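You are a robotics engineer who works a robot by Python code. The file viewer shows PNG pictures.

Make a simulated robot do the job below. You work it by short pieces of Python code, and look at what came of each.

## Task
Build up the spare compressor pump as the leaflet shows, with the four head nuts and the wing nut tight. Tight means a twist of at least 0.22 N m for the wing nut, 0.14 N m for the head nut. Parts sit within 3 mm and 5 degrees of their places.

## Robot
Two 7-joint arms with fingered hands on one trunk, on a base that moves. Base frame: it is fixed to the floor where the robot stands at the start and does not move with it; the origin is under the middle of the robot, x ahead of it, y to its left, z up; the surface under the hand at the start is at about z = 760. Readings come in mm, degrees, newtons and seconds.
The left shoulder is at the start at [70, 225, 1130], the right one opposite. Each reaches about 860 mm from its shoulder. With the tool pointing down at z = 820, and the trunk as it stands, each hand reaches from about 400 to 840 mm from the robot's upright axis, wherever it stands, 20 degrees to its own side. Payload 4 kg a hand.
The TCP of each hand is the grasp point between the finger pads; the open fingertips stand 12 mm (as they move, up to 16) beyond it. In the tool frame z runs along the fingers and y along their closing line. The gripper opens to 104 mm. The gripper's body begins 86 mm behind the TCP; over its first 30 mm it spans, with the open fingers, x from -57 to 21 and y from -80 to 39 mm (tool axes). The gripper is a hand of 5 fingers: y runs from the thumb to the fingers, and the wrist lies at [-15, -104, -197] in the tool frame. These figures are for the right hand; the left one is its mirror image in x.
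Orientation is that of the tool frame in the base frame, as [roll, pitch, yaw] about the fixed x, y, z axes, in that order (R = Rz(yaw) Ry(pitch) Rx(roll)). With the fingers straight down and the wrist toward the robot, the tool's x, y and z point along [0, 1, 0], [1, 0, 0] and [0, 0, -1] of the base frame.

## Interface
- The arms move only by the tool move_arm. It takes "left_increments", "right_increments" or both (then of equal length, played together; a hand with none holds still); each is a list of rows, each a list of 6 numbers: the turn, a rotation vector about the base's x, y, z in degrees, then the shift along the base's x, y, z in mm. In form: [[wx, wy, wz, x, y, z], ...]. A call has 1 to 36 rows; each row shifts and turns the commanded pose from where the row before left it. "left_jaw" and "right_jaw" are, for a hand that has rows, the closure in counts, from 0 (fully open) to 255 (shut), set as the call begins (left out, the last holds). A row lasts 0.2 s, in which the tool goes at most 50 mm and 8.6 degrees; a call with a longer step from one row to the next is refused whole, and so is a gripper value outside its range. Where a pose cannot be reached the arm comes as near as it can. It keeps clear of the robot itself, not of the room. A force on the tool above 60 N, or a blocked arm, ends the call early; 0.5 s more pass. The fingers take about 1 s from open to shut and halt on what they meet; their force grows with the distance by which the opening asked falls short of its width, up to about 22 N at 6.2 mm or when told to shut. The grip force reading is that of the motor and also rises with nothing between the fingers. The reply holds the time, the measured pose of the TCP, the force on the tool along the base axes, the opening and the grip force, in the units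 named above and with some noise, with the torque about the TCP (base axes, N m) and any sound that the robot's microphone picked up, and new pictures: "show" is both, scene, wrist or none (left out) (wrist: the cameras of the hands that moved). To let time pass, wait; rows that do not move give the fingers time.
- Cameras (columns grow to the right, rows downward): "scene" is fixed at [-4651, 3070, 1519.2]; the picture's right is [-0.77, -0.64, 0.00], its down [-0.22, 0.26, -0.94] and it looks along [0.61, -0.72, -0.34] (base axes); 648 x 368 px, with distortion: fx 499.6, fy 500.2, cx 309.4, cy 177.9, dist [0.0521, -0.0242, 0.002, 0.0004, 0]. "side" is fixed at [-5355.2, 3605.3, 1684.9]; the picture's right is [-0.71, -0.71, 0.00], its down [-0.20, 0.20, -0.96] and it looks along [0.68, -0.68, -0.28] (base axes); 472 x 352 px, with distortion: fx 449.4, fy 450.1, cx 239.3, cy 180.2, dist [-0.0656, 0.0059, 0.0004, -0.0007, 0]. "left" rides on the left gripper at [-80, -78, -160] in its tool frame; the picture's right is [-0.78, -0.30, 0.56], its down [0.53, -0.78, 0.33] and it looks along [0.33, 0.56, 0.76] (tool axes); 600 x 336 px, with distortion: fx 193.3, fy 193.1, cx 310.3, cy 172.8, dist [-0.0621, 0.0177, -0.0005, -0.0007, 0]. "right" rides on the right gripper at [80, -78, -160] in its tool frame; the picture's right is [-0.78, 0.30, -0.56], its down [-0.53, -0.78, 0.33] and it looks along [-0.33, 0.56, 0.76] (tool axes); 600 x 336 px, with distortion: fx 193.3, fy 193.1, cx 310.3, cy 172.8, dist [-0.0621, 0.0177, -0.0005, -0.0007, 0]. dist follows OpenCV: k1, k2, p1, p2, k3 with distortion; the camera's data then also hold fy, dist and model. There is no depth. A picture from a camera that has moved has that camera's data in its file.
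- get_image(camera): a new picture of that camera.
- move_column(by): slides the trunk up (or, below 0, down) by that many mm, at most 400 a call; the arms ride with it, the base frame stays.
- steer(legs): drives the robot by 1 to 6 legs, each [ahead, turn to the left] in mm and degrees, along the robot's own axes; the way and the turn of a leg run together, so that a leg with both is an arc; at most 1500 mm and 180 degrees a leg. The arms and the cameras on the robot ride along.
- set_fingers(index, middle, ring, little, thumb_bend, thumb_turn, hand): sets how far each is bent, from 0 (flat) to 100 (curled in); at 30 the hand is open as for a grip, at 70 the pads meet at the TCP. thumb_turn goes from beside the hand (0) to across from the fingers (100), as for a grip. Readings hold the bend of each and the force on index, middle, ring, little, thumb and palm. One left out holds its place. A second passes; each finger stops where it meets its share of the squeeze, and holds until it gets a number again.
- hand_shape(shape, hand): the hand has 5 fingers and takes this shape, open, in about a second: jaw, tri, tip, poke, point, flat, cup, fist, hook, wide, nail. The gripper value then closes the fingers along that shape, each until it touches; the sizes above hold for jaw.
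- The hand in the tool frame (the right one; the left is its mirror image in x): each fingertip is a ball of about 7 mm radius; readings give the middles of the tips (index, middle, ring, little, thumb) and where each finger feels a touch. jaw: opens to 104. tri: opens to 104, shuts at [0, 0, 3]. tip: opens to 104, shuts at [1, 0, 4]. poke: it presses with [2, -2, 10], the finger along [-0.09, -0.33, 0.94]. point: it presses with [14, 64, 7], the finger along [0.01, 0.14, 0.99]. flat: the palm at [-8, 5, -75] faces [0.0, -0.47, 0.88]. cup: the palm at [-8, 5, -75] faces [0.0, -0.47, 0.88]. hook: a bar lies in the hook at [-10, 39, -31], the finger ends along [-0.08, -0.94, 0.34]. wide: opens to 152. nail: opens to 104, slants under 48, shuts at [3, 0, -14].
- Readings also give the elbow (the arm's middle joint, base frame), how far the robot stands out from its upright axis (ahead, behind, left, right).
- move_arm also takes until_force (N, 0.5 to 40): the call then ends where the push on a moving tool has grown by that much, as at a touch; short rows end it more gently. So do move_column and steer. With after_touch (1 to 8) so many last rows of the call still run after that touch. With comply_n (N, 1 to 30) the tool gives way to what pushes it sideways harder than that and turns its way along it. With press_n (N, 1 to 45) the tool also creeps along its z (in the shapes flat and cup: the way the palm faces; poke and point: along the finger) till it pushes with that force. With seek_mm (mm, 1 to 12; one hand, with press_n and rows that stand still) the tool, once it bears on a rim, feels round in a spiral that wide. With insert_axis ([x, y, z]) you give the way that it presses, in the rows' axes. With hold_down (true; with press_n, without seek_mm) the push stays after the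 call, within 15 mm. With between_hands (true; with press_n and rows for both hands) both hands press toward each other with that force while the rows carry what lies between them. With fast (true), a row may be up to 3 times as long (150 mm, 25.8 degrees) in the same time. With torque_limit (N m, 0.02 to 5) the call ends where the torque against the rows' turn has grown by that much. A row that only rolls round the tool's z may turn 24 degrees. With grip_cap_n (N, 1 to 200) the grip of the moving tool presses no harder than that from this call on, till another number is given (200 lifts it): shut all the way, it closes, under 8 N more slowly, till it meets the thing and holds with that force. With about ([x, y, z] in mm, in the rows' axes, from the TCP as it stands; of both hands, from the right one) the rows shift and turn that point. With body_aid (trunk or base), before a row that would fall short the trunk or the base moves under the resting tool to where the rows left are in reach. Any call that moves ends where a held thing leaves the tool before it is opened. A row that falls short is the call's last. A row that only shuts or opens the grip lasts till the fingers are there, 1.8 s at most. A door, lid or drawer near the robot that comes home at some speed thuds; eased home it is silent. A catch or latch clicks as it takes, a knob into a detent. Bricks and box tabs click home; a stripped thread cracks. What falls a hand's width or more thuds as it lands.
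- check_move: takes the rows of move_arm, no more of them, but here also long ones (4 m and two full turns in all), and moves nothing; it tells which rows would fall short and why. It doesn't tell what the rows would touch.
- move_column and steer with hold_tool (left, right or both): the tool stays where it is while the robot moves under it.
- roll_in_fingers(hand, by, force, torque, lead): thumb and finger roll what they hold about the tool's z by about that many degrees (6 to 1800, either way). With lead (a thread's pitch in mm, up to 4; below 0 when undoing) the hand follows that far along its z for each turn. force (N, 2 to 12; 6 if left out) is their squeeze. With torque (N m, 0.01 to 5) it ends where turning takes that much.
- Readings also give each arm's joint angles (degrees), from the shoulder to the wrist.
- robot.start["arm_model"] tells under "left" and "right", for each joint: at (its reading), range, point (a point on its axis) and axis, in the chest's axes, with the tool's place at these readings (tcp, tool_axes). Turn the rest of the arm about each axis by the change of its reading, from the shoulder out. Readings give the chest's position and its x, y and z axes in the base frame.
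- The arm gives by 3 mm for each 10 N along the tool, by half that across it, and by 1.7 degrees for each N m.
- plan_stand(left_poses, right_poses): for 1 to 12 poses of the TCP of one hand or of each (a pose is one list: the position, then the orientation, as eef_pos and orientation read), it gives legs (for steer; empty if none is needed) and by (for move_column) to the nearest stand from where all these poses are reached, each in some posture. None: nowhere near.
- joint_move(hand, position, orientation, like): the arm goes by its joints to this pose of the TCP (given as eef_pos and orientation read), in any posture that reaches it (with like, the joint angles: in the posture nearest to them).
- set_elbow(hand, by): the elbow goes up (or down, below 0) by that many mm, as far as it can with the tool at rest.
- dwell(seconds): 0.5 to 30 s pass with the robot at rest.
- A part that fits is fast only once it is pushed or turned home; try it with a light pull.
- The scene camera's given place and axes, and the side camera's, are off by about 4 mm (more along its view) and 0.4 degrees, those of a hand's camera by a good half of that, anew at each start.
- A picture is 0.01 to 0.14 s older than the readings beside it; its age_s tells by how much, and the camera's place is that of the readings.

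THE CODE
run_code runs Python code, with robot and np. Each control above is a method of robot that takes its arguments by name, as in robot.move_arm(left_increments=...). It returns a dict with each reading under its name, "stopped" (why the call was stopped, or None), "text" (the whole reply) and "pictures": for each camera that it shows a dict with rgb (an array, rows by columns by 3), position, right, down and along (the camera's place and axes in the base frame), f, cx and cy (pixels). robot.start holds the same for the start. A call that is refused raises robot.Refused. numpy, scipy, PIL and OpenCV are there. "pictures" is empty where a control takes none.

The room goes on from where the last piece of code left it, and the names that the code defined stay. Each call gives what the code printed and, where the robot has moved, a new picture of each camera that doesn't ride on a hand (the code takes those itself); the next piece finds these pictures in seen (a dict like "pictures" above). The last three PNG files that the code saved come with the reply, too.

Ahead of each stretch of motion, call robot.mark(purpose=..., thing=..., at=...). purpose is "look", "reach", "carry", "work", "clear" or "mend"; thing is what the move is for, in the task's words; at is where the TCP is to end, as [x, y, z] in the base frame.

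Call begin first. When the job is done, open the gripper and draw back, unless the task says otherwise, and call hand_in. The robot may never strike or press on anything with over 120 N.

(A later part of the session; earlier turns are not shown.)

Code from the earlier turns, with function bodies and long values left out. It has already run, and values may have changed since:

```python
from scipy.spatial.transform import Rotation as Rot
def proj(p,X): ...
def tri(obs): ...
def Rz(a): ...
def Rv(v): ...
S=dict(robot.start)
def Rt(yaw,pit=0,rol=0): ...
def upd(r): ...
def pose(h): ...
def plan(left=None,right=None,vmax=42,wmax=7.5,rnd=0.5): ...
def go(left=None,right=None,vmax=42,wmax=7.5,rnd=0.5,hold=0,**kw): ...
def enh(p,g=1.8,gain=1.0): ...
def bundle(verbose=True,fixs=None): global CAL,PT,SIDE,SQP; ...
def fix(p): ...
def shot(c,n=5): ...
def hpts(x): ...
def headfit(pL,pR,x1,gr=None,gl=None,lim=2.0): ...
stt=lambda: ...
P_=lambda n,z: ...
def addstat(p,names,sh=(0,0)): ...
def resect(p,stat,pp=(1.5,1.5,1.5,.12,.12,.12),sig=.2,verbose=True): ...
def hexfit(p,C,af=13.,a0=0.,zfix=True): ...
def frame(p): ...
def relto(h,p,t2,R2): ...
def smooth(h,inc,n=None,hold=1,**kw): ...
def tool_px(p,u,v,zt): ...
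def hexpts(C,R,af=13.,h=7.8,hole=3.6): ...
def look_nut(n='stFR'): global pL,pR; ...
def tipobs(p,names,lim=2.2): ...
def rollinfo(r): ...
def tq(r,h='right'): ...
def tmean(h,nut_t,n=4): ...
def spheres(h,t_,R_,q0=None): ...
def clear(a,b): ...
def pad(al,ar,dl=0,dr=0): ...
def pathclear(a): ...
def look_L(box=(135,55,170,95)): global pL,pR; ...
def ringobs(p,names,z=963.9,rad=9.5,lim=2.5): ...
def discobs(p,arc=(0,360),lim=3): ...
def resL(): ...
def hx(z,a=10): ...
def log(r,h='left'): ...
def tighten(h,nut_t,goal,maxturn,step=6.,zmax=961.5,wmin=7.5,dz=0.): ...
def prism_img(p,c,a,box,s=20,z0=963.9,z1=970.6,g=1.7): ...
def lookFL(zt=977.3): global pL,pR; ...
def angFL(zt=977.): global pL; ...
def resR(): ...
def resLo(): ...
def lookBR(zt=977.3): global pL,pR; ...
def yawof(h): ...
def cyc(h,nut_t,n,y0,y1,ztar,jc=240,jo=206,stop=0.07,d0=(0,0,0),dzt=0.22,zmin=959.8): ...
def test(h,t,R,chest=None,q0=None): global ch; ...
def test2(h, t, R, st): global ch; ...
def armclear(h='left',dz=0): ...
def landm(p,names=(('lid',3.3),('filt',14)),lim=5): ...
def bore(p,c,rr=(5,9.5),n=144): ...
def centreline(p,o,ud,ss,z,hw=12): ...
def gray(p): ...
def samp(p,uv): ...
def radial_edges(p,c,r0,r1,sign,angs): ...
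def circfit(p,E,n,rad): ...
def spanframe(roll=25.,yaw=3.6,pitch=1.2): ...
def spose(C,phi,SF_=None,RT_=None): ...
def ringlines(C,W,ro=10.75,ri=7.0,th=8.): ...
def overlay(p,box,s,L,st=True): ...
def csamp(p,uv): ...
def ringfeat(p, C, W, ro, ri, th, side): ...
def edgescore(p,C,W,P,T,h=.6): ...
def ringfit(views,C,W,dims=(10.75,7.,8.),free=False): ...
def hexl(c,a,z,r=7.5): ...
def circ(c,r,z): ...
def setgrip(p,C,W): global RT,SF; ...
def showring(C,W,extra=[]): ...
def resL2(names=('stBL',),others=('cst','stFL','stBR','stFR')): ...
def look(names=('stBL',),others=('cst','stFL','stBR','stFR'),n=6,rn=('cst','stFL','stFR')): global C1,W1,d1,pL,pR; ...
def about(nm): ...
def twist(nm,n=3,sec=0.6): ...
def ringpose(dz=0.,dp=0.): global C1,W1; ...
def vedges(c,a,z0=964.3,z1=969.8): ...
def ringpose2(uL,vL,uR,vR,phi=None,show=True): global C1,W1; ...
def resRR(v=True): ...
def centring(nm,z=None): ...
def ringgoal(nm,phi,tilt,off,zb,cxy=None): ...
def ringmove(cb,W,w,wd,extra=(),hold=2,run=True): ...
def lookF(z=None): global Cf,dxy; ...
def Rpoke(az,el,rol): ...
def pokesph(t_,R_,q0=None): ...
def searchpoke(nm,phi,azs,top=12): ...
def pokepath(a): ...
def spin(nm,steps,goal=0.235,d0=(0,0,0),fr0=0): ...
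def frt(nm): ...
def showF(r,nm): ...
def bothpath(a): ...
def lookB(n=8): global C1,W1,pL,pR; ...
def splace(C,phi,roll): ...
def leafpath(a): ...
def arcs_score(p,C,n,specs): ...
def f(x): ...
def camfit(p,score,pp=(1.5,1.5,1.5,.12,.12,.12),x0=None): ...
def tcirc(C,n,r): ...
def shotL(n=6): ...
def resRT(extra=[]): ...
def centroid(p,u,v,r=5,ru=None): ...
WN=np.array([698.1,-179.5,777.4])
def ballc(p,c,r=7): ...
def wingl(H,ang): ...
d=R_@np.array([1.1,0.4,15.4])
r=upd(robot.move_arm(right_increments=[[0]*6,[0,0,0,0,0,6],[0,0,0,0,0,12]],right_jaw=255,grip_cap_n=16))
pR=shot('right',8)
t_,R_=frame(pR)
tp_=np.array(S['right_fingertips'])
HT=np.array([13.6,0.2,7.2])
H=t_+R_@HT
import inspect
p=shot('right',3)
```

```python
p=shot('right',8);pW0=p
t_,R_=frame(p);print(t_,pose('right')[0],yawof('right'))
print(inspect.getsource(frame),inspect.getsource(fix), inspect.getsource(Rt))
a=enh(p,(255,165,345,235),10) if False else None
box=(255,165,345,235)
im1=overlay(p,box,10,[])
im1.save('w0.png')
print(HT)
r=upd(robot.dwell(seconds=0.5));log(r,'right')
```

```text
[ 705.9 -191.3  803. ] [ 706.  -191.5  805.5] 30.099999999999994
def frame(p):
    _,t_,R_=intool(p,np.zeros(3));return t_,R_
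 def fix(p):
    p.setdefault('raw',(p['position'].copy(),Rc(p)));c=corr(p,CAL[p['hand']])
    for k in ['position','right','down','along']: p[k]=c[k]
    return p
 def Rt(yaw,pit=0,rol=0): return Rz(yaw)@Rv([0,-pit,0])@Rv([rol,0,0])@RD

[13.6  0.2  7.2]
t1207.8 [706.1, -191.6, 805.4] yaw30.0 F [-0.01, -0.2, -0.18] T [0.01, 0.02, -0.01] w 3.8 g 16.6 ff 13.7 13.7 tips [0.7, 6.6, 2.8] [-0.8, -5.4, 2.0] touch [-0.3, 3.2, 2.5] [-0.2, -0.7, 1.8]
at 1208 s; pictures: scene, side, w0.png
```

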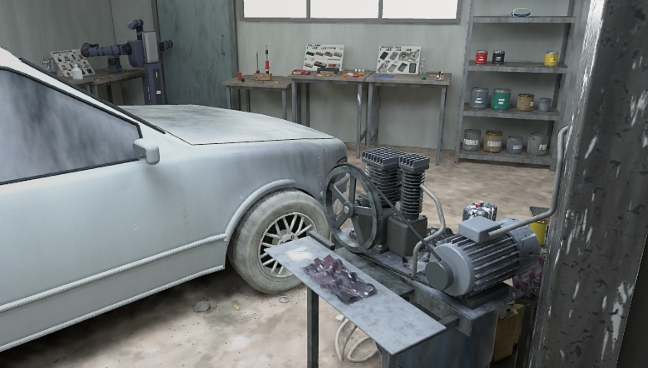

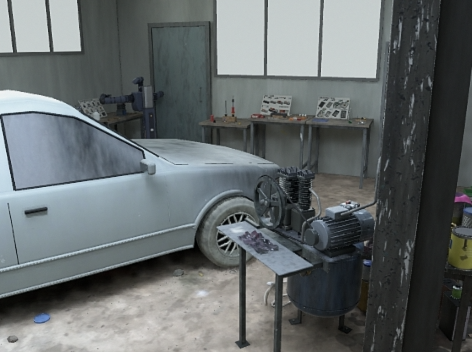

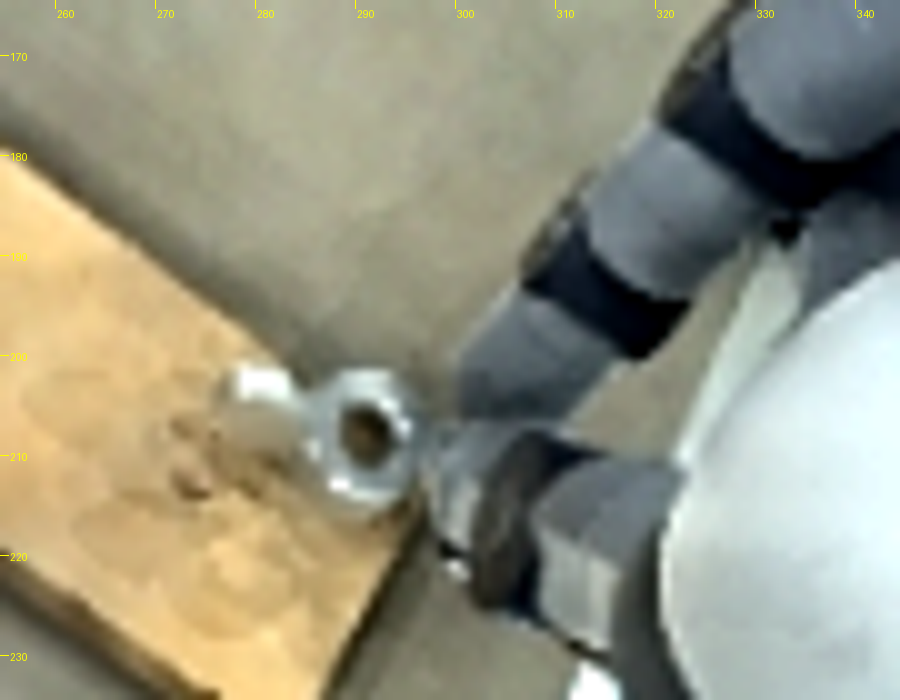

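```python
W=[(np.array([690,-150,925.]),Rt(45)),(np.array([640,10,1056.]),Rt(75)),(np.array([625.6,103,1058.]),Rt(92))]
a=plan(right=W,vmax=32,wmax=6)
n=len(a['right_increments']);print(n)
print(robot.check_move(**a)['text'][:600])
a2=dict(a);a2['left_increments']=[[0]*6]*n
print(pathclear(a2))
W2=W+[(np.array([620.7,113.4,1050.]),Rt(140))]
a=plan(right=W2,vmax=42,wmax=7.5);a['left_increments']=[[0]*6]*len(a['right_increments']);print(pathclear(a))
print(PT)
```

```text
16
every row is in reach
right fingertips at the last pose, as now bent (base frame): [[624.0, 110.0, 1055.0], [634.0, 102.0, 1116.0], [650.0, 99.0, 1123.0], [662.0, 100.0, 1128.0], [627.0, 98.0, 1056.0]]
[(329, 78, 170), (323, 78, 172), (304, 78, 179), (286, 78, 168), (269, 78, 155), (247, 78, 136), (223, 78, 116), (201, 78, 99), (182, 78, 81), (164, 78, 67), (150, 78, 58), (137, 78, 52), (120, 78, 36), (100, 78, 26), (88, 78, 27), (83, 78, 29)]
[(328, 78, 170), (316, 78, 174), (292, 78, 173), (269, 78, 154), (239, 78, 129), (209, 78, 104), (182, 78, 82), (159, 78, 63), (141, 78, 54), (121, 78, 37), (96, 78, 25), (83, 78, 28), (82, 78, 27), (81, 78, 26), (81, 78, 25), (78, 78, 24), (75, 78, 23), (74, 78, 22), (73, 78, 22)]
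{'dBL': array([634.5, 161.6, 857.5]), 'dBR': array([669. ,  79.7, 855.1]), 'dFL': array([552.4, 126.8, 854.8]), 'dFR': array([587.8,  44.1, 856.2]), 'filt': array([798.9,  -1. , 788.1]), 'ftFR': array([584.7,   9.5, 767.6]), 'g1C': array([399.8, 319.2, 774. ]), 'lfBR': array([706.2, 284.7, 762.6]), 'lid': array([ 816. , -102.2,  779.8]), 'nut1': array([623.7, -38. , 776.2]), 'nut2': array([633.5, -79.4, 776.3]), 'nut3': array([ 657.3, -108.2,  775.9]), 'nut4': array([ 669.2, -149.3,  776.7]), 'pist': array([610.8, 102.3, 895.8]), 'ring': array([810. , 117.5, 769.4]), 'g1BR': array([442.8, 301.6, 775.4]), 'g1BL': array([417.1, 362.4, 775.4]), 'g1FL': array([356.3, 336.6, 775.4]), 'g1FR': array([382.1, 275.9, 775.4]), 'vpBR': array([400.8, 401.1, 781.7]), 'vpBL': array([374.9, 461.8, 781.7]), 'vpFL': array([314.2, 436. , 781.7]), 'vpFR': array([340.1, 375.3, 781.7]), 'g2BR': array([358.5, 500.3, 775.1]), 'g2BL': array([332.8, 561.1, 775.1]), 'g2FL': array([272. , 535.4, 775.1]), 'g2FR': array([297.7, 474.6, 775.1]), 'hdBR': array([598. , 463.6, 785.7]), 'hdBL': array([569. , 522.9, 785.7]), 'hdFL': array([509.7, 493.9, 785.7]), 'hdFR': array([538.7, 434.6, 785.7]), 'stBR': array([654.6,  85.8, 977.4]), 'stBL': array([628.6, 146.5, 977.4]), 'stFL': array([567.9, 120.5, 977.4]), 'stFR': array([594. ,  59.8, 977.4]), 'cyA': array([595.3, 312.5, 831.5]), 'cyD': array([545.1, 355.3, 831.5]), 'cyC': array([502.3, 305.2, 831.5]), 'cyB': array([552.4, 262.3, 831.5]), 'cst': array([ 612. ,  103. , 1028.3]), 'wn': array([ 698.1, -179.5,  777.4]), 'disc': array([612. , 103. , 983.5]), 'bstFL': array([567.9, 120.5, 963.9]), 'bstFR': array([594. ,  59.8, 963.9]), 'bstBR': array([654.6,  85.8, 963.9]), 'rg': array([810. , 117. , 769.8])}
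at 1208 s; pictures: scene, side
```

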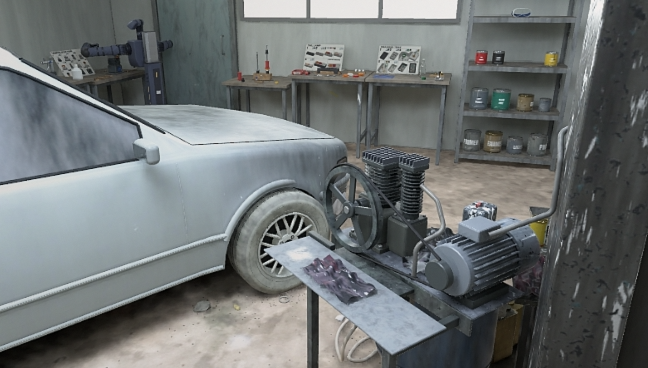

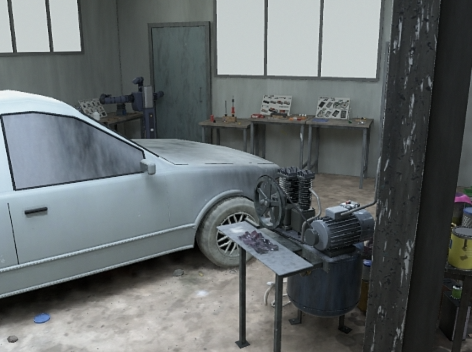

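```python
robot.mark(purpose='carry',thing='wing nut',at=[625,103,1062])
W=[(np.array([690,-150,925.]),Rt(45)),(np.array([642,5,1060.]),Rt(75)),(np.array([625.0,103,1062.]),Rt(92))]
r=go(right=W,vmax=32,wmax=6,hold=2);log(r,'right')
pR=shot('right',8);pL=shotL(8)
overlay(pR,(255,165,345,255),10,[]).save('a.png')
overlay(pL,(440,20,560,130),8,[]).save('b.png')
```

```text
t 1211.5 stopped None
  right [624.8, 104.1, 1062.9] [179.9, 0.3, -178.0] F [0.3, -0.2, -0.5] T [0.0, -0.02, 0.02] w 3.9 g 16.2 ff [12.9, 0.0, 0.0, 0.0, 12.8, 0.0]
t1211.5 [624.8, 104.1, 1062.9] yaw-268.0 F [-0.05, -0.29, -0.03] T [0.0, -0.02, 0.02] w 3.9 g 16.2 ff 12.9 12.8 tips [0.7, 6.6, 2.8] [0.4, -5.5, 2.2] touch [0.8, 2.9, 3.8] [0.5, -0.9, 1.9]
at 1212 s; pictures: scene, side, a.png, b.png
```

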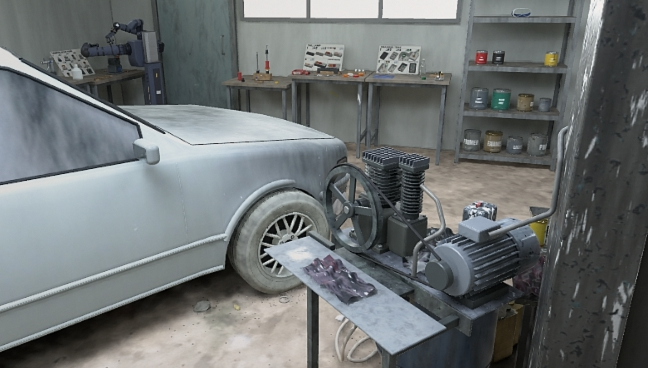

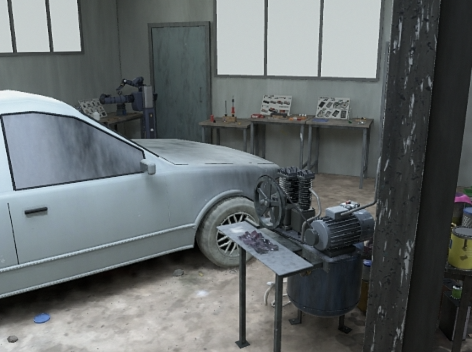

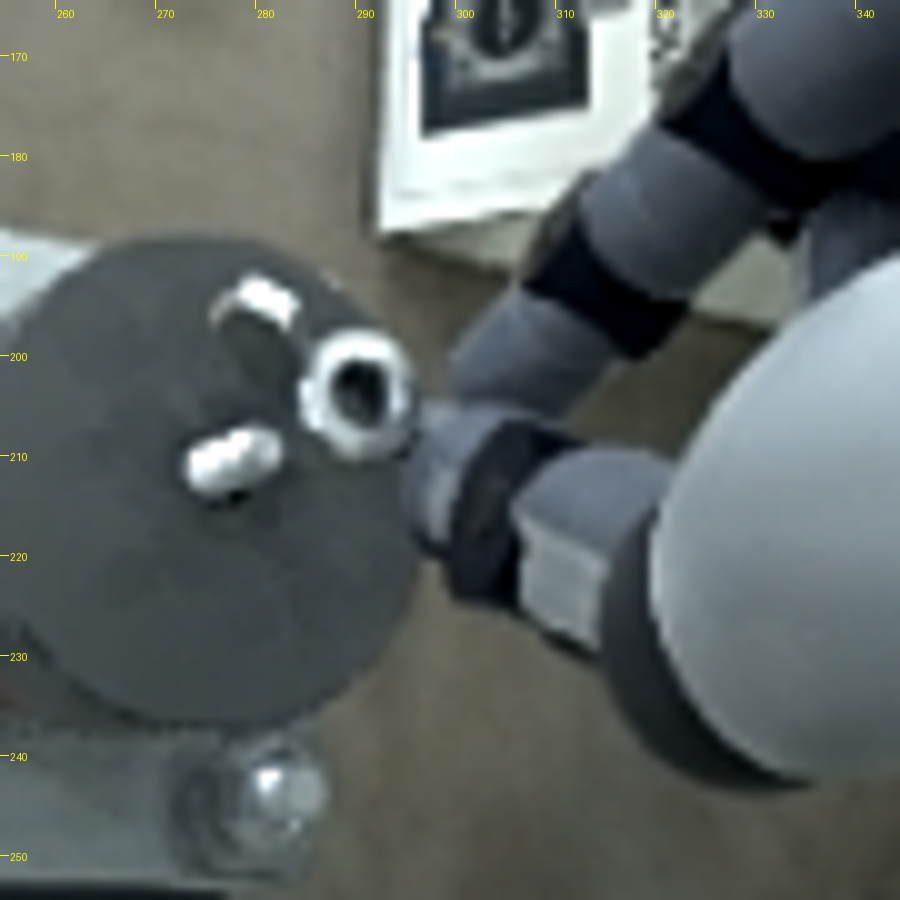

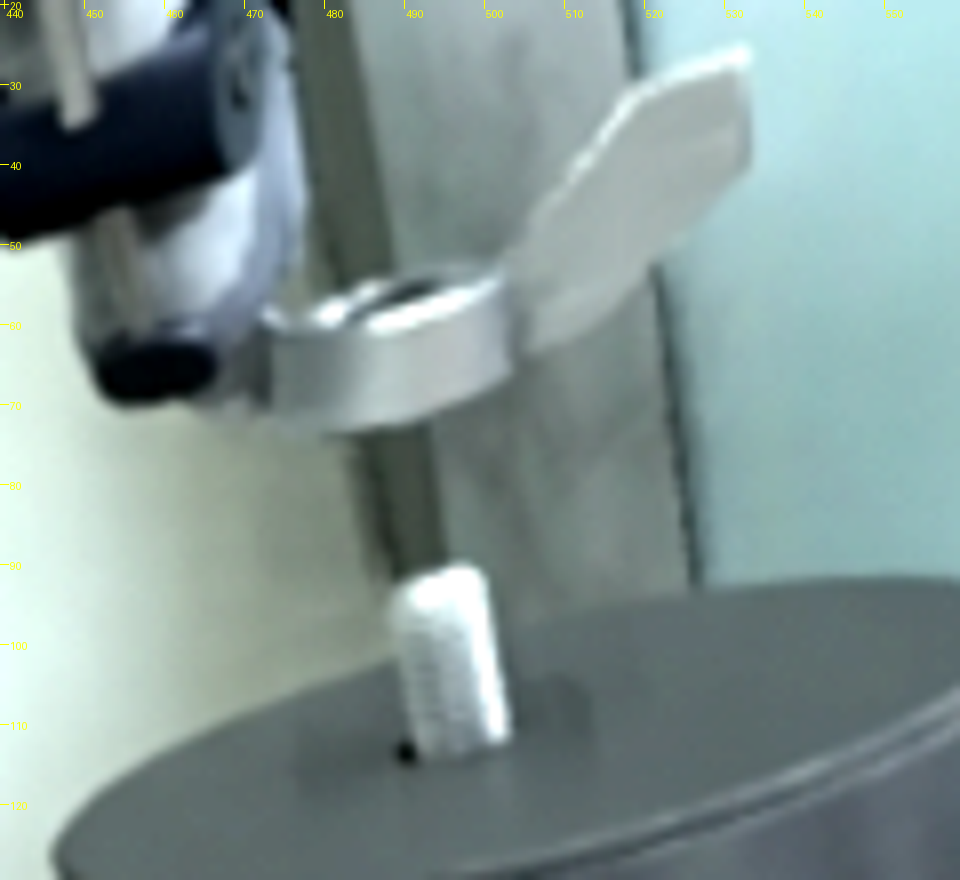

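```python
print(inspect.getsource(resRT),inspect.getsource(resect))
H,e=tri([(pL,488.5,57.2),(pR,290.3,203.5)]);print(H,e)
Sx,e=tri([(pL,494.4,92.3),(pR,280.0,209.7)]);print(Sx,e)
print(proj(pR,PT['cst']),proj(pR,PT['cst']-[0,0,14.3]),proj(pL,PT['cst']))
t_,R_=frame(pR);print(t_,R_.T@(H-t_))
Wt,e=tri([(pL,532.5,26.5),(pR,276.0,195.8)]);print(Wt,e,Wt-H)
ang=np.degrees(np.arctan2(*(Wt-H)[[1,0]]))
L=wingl(H,ang)+[circ(PT['cst'],3,1028.3),circ(PT['cst'],3,1014)]
overlay(pR,(255,175,325,235),13,L).save('a.png')
overlay(pL,(440,20,560,130),8,L).save('b.png')
```

```text
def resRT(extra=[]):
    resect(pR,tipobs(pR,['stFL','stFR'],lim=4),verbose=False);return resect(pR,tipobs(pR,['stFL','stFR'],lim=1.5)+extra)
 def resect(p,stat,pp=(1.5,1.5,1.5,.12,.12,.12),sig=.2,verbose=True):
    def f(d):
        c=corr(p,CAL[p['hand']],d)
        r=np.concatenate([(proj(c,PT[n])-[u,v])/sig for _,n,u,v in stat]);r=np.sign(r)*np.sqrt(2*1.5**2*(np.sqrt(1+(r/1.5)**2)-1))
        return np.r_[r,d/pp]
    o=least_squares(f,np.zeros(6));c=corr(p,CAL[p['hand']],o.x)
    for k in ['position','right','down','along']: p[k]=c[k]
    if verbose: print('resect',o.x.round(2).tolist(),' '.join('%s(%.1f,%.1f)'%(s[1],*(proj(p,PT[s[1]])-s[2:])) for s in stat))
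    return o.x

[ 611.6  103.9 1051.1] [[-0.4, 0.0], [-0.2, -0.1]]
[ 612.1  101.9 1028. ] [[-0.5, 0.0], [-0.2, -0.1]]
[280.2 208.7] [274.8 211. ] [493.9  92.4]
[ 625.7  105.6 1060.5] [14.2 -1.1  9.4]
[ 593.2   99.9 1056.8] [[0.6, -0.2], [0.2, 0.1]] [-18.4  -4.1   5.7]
at 1212 s; pictures: a.png, b.png
```

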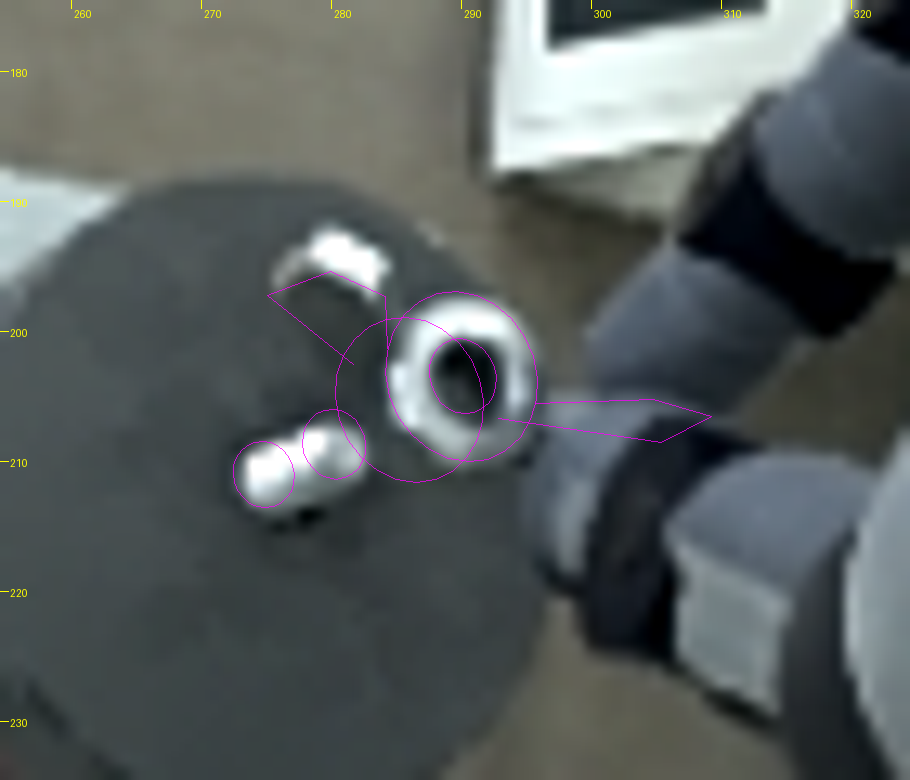

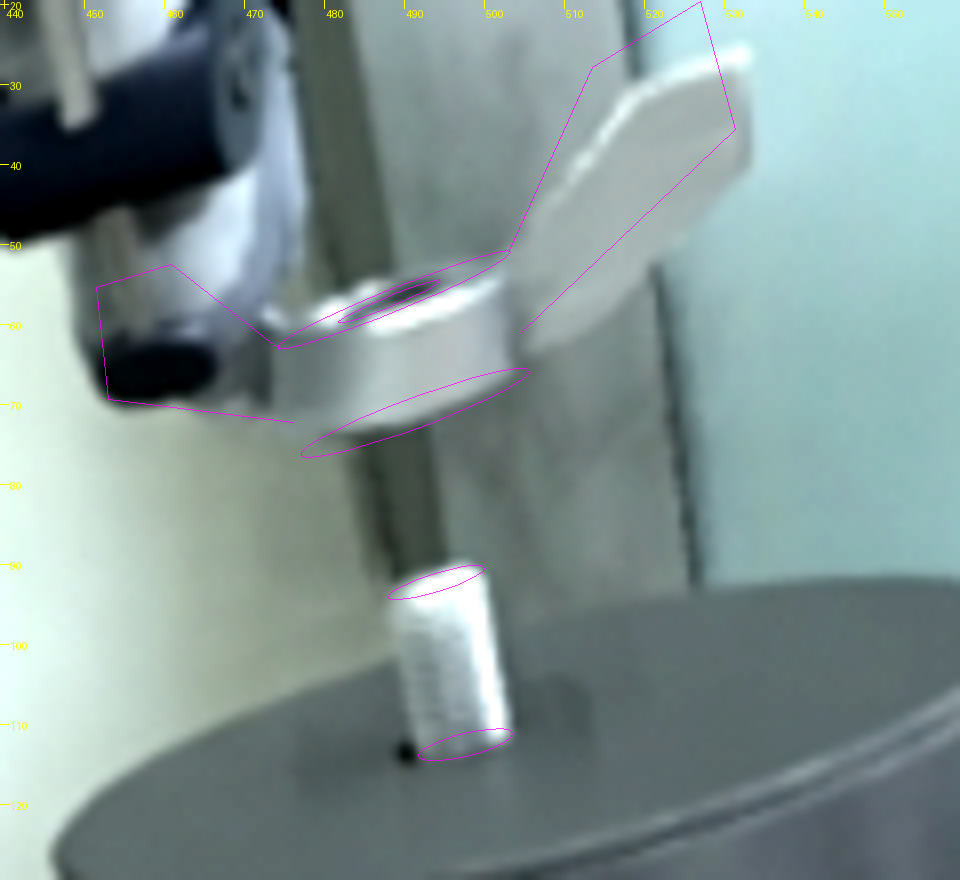

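```python
pL=shotL(16);pR=shot('right',16)
def wing3(H,Rn,hh=8.0,rr=6.8):
    th=np.radians(np.arange(0,361,10));c=lambda r,z:np.c_[r*np.cos(th),r*np.sin(th),np.full_like(th,z)]
    L=[c(rr,0),c(3,0),c(rr,-hh)]
    for s in (1,-1): L.append(np.array([[s*r_,0,h_] for r_,h_ in ((6.8,0),(12,9.5),(17,10.3),(18,1.5),(6.8,-6))]))
    return [H+l@Rn.T for l in L]
Rn=Rz(ang)@Rv([0,12,0])
overlay(pL,(465,42,513,82),20,[]).save('a.png')
overlay(pL,(440,15,545,85),9,wing3(H,Rn)).save('b.png')
overlay(pR,(268,186,304,218),26,wing3(H,Rn)).save('c.png')
```

```text
at 1212 s; pictures: a.png, b.png, c.png
```

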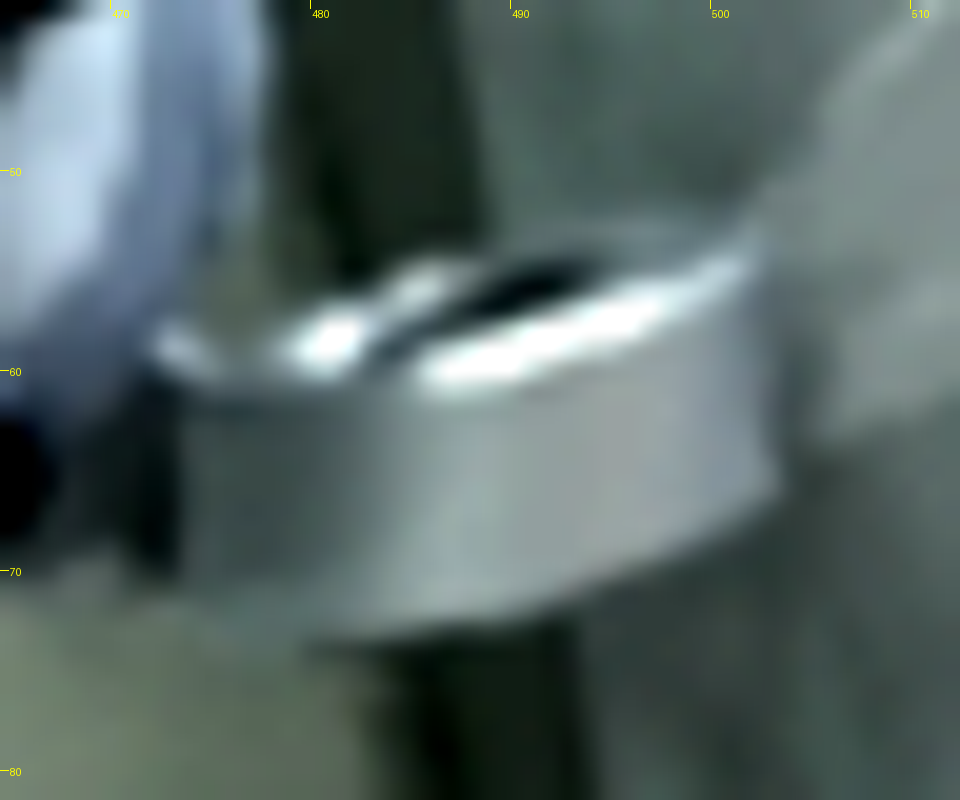

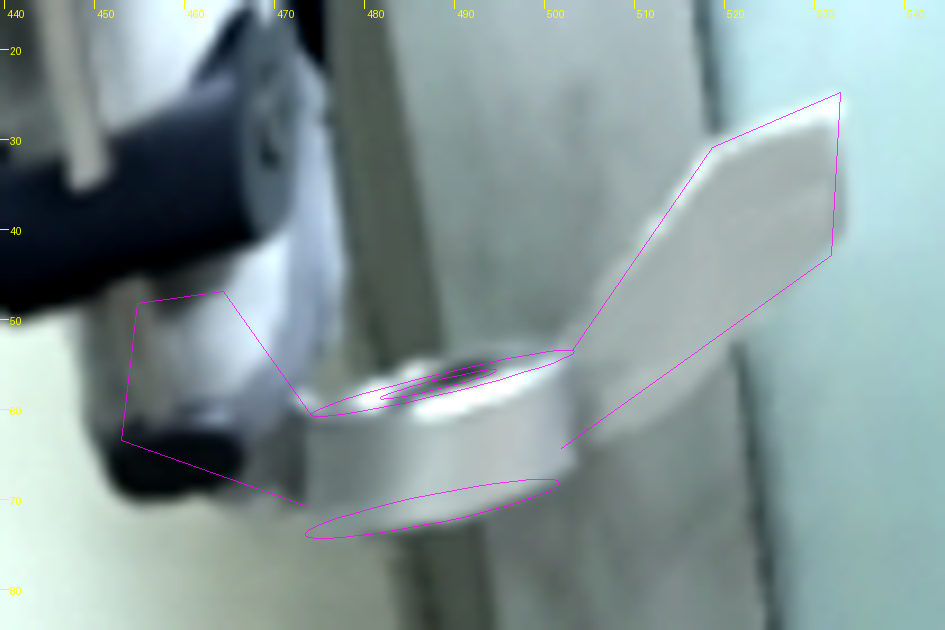

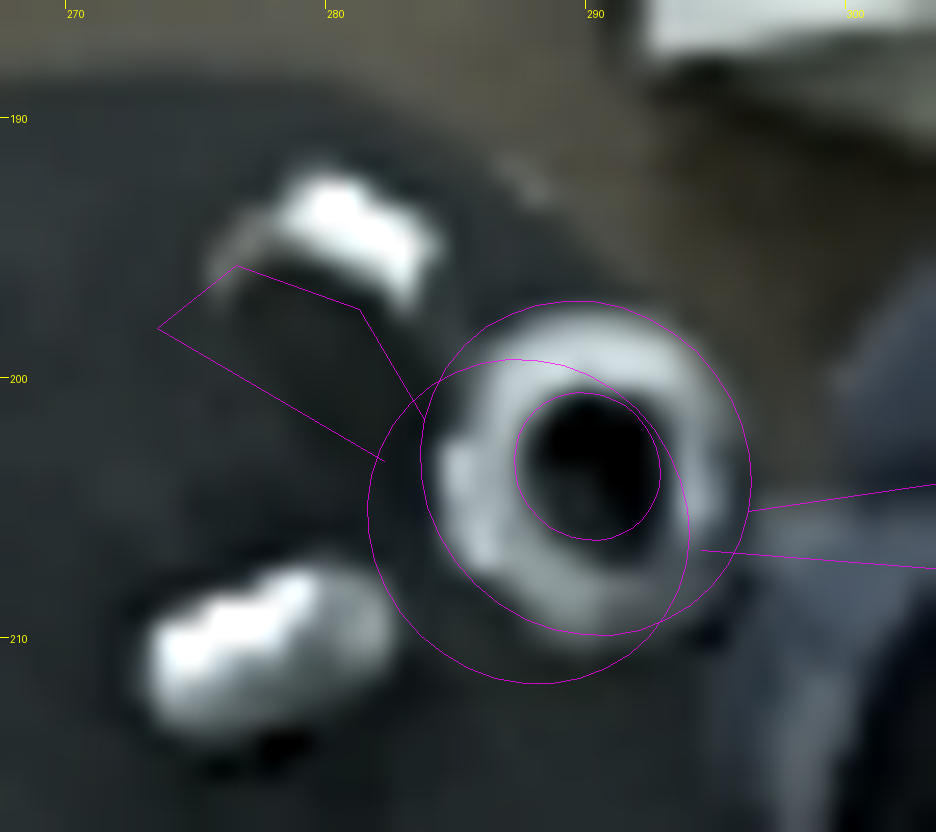

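```python
H,e=tri([(pL,488.3,56.6),(pR,290.2,203.7)]);print(H,e)
P={}
for n_,l,r_ in (('ti',(518.5,30.6),(283.2,195.4)),('to',(532.3,26.0),(279.2,193.2)),('lo',(533.5,41),(276.0,196.0))):
    X,e=tri([(pL,*l),(pR,*r_)]);P[n_]=X;print(n_,(X-H).round(1),e)
M={'ti':(12,0,9.5),'to':(17,0,10.3),'lo':(18,0,1.5)}
A_=np.array([P[k]-H for k in M]);B_=np.array([M[k] for k in M],float)
Rf_,rs=Rot.align_vectors(A_,B_);Rn=Rf_.as_matrix();print(Rn.round(3),rs,'axis',Rn[:,2].round(3),np.degrees(np.arccos(Rn[2,2])))
overlay(pL,(440,15,545,85),9,wing3(H,Rn,hh=7.5)).save('b.png')
overlay(pR,(268,186,304,218),26,wing3(H,Rn,hh=7.5)).save('c.png')
overlay(pR,(268,186,304,218),26,[]).point(lambda v:int(255*(v/255)**0.45)).save('a.png')
```

```text
[ 611.6  103.6 1051.4] [[-0.2, 0.0], [-0.1, -0.0]]
ti [-13.1  -0.    7. ] [[-0.9, 0.2], [-0.3, -0.1]]
to [-17.6  -0.    6.2] [[-1.4, 0.4], [-0.4, -0.2]]
lo [-17.4  -0.7  -1.4] [[-2.2, 0.5], [-0.7, -0.4]]
[[-1.   0.  -0.2]
 [-0.  -1.   0.1]
 [-0.2  0.1  1. ]] 1.5402163355966407 axis [-0.2  0.1  1. ] 11.387867631355055
at 1212 s; pictures: b.png, c.png, a.png
```

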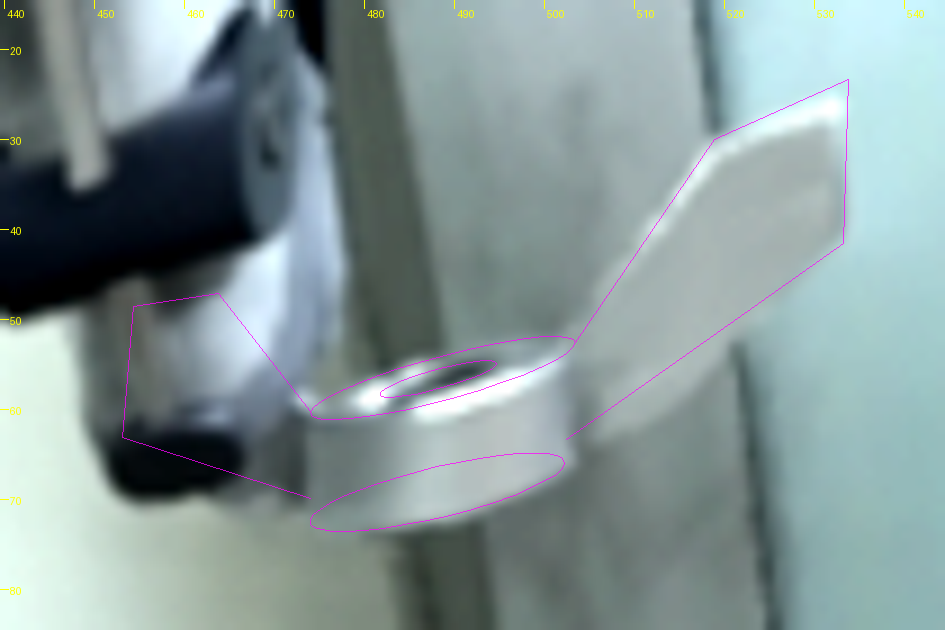

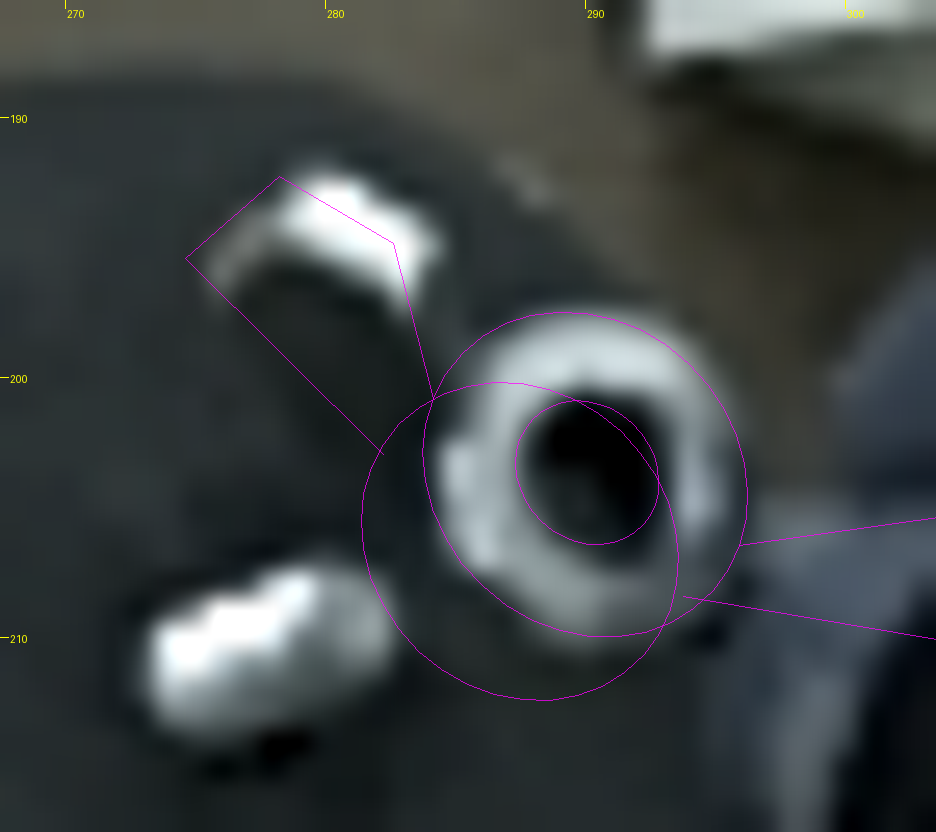

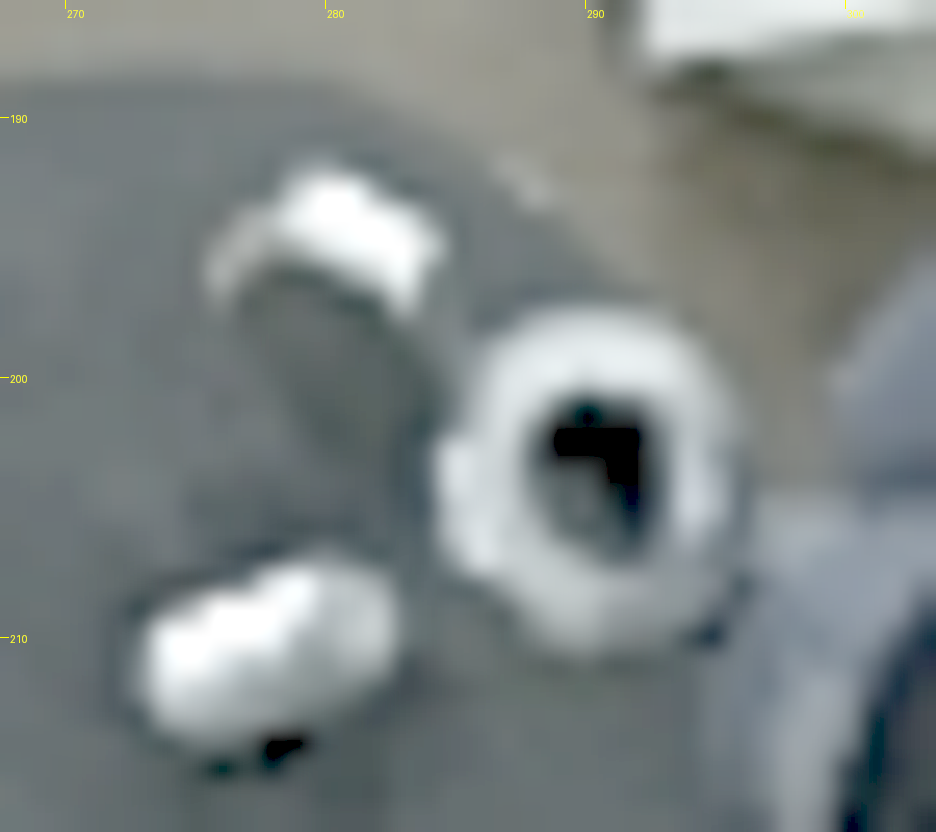

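```python
ax=np.array([-0.155,0.09,0.984]);ax/=np.linalg.norm(ax)
Hb=H-7.5*ax
t0,R0=pose('right')
HB=R0.T@(Hb-t0);AX=R0.T@ax;print(HB,AX)
cr=np.cross(ax,[0,0,1.]);Rl=Rot.from_rotvec(cr/np.linalg.norm(cr)*np.arccos(ax[2])).as_matrix()
R2=Rz(45)@Rl@R0
t2=np.array([612.1,101.9,1028.0+4.0])-R2@HB;print(t2,Rot.from_matrix(R2).as_euler('xyz',degrees=True))
# check the following clockwise turn as well
a=plan(right=[(t2,R2)],vmax=12,wmax=7)
rows=[];tp,Rp=t2,R2
for k in range(1,21):
    Rk=Rz(-8*k)@R2;tk=np.array([612.1,101.9,1026.])-Rk@HB
    rows.append([0,0,-8]+(tk-tp).tolist());tp=tk
b={'right_increments':a['right_increments']+rows}
print(len(b['right_increments']),robot.check_move(**b)['text'][:400])
b['left_increments']=[[0]*6]*len(b['right_increments']);print(pathclear(b))
```

```text
[12.2 -0.8 18.8] [ 0.1  0.1 -1. ]
[ 622.9  112.1 1048.8] [ 174.4   -8.4 -132.6]
29 every row is in reach
right fingertips at the last pose, as now bent (base frame): [[612.0, 86.0, 1040.0], [591.0, 75.0, 1097.0], [581.0, 61.0, 1102.0], [576.0, 49.0, 1105.0], [600.0, 91.0, 1039.0]]
[(85, 78, 33), (83, 78, 32), (80, 78, 30), (78, 78, 29), (76, 78, 27), (74, 78, 25), (73, 78, 24), (72, 78, 23), (72, 78, 22), (68, 78, 17), (67, 78, 17), (68, 78, 17), (69, 78, 17), (72, 78, 17), (75, 78, 17), (79, 78, 17), (83, 78, 17), (88, 78, 18), (90, 78, 18), (91, 78, 18), (93, 78, 18), (96, 78, 18), (99, 78, 18), (102, 78, 18), (106, 78, 18), (109, 78, 18), (113, 78, 18), (117, 78, 18), (116, 78, 18)]
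at 1212 s; pictures: scene, side
```

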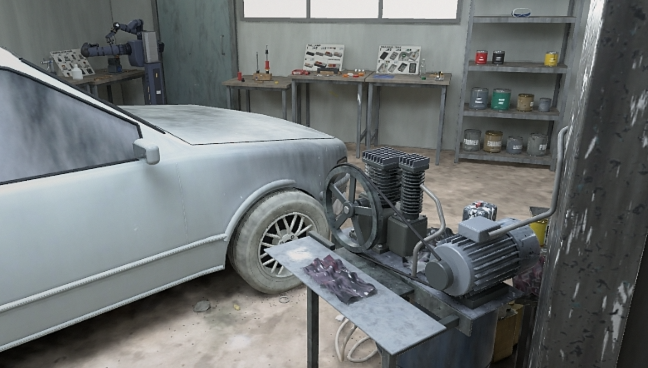

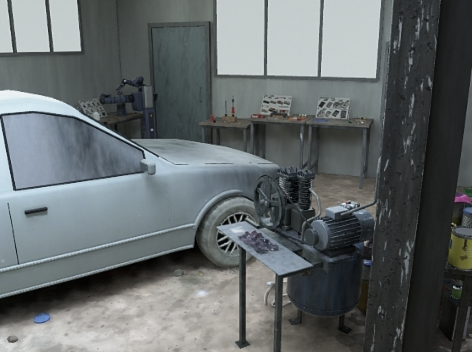

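```python
robot.mark(purpose='carry',thing='wing nut',at=t2.round().tolist())
r=go(right=[(t2,R2)],vmax=12,wmax=7,hold=2);log(r,'right')
pR=shot('right',12);pL=shotL(12)
t_,R_=pose('right');Hb_=t_+R_@HB;Rn2=R_@R0.T@Rn
Ht_=Hb_+7.5*(R_@AX);print(Hb_)
L=wing3(Ht_,Rn2,hh=7.5)+[circ(PT['cst'],3,1028.3)]
overlay(pL,(450,45,545,125),10,L).save('b.png')
overlay(pL,(450,45,545,125),10,[]).save('a.png')
overlay(pR,(268,186,304,222),24,L).save('c.png')
```

```text
t 1213.8 stopped None
  right [622.7, 111.1, 1048.1] [174.4, -8.8, -132.5] F [0.8, -0.8, 0.0] T [0.01, 0.01, 0.0] w 3.9 g 15.6 ff [12.7, 0.1, 0.1, 0.0, 12.7, 0.0]
t1213.8 [622.7, 111.1, 1048.1] yaw-222.5 F [-0.15, -0.22, -0.25] T [0.01, 0.01, 0.0] w 3.9 g 15.6 ff 12.7 12.7 tips [0.7, 6.6, 2.8] [0.4, -5.5, 2.2] touch [1.3, 3.8, 3.4] [1.0, -1.2, 2.6] 
[ 611.8  100.8 1031.4]
at 1214 s; pictures: scene, side, b.png, a.png, c.png
```

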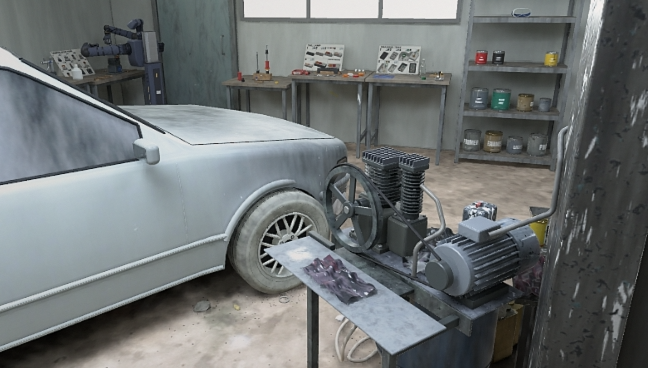

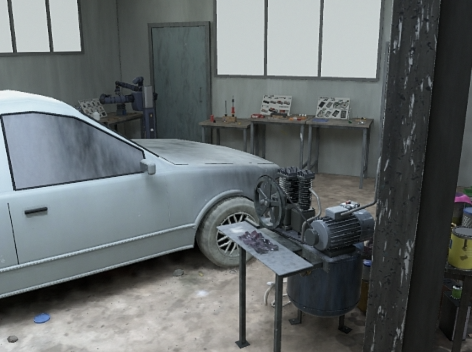

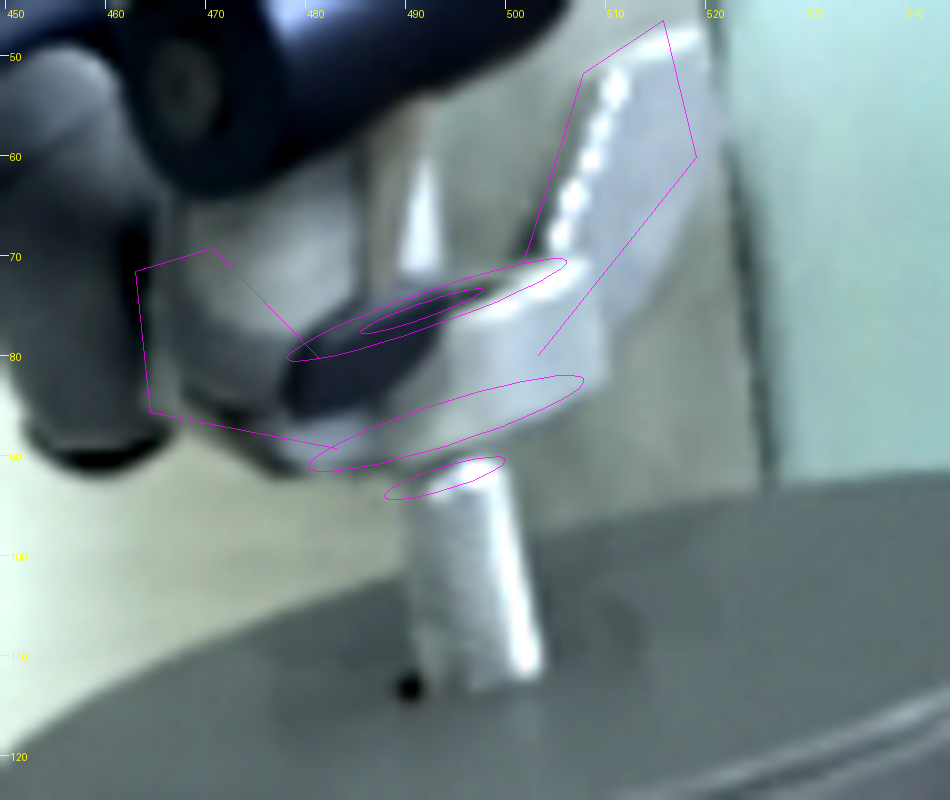

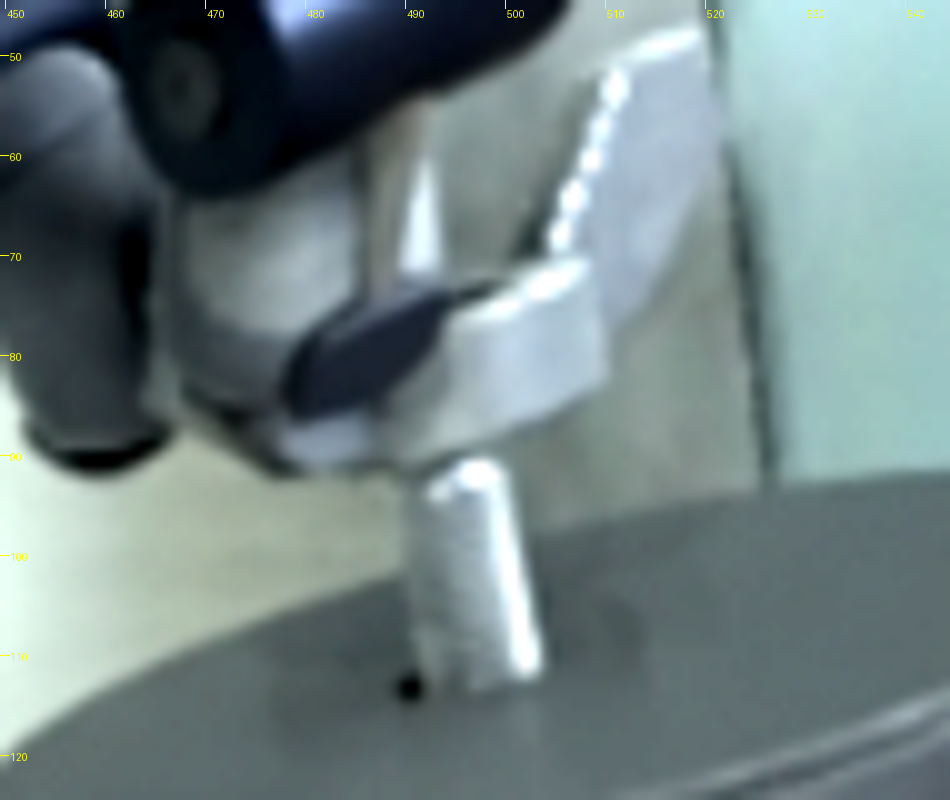

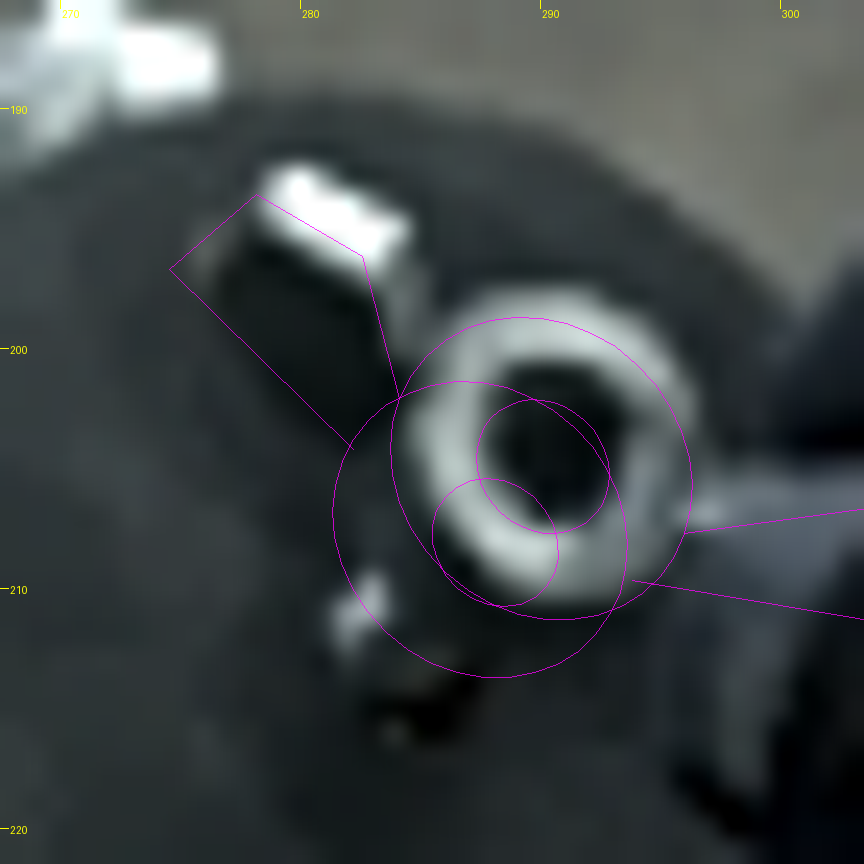

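```python
np.set_printoptions(precision=2,suppress=True)
Ht,e=tri([(pL,493.6,75.6),(pR,290.2,203.5)]);print(Ht,e)
L=[circ(PT[k],4,977.4) for k in ['stFL','stFR','stBL','stBR']]+[circ(PT['cst'],3,1028.3),circ(PT['cst'],3,1014),circ(PT['cst'],30,1014)]
overlay(pR,(200,150,340,290),7,L).save('a.png')
```

```text
[ 610.64  101.61 1038.68] [[0.4, -0.2], [0.1, 0.2]]
at 1214 s; pictures: a.png
```

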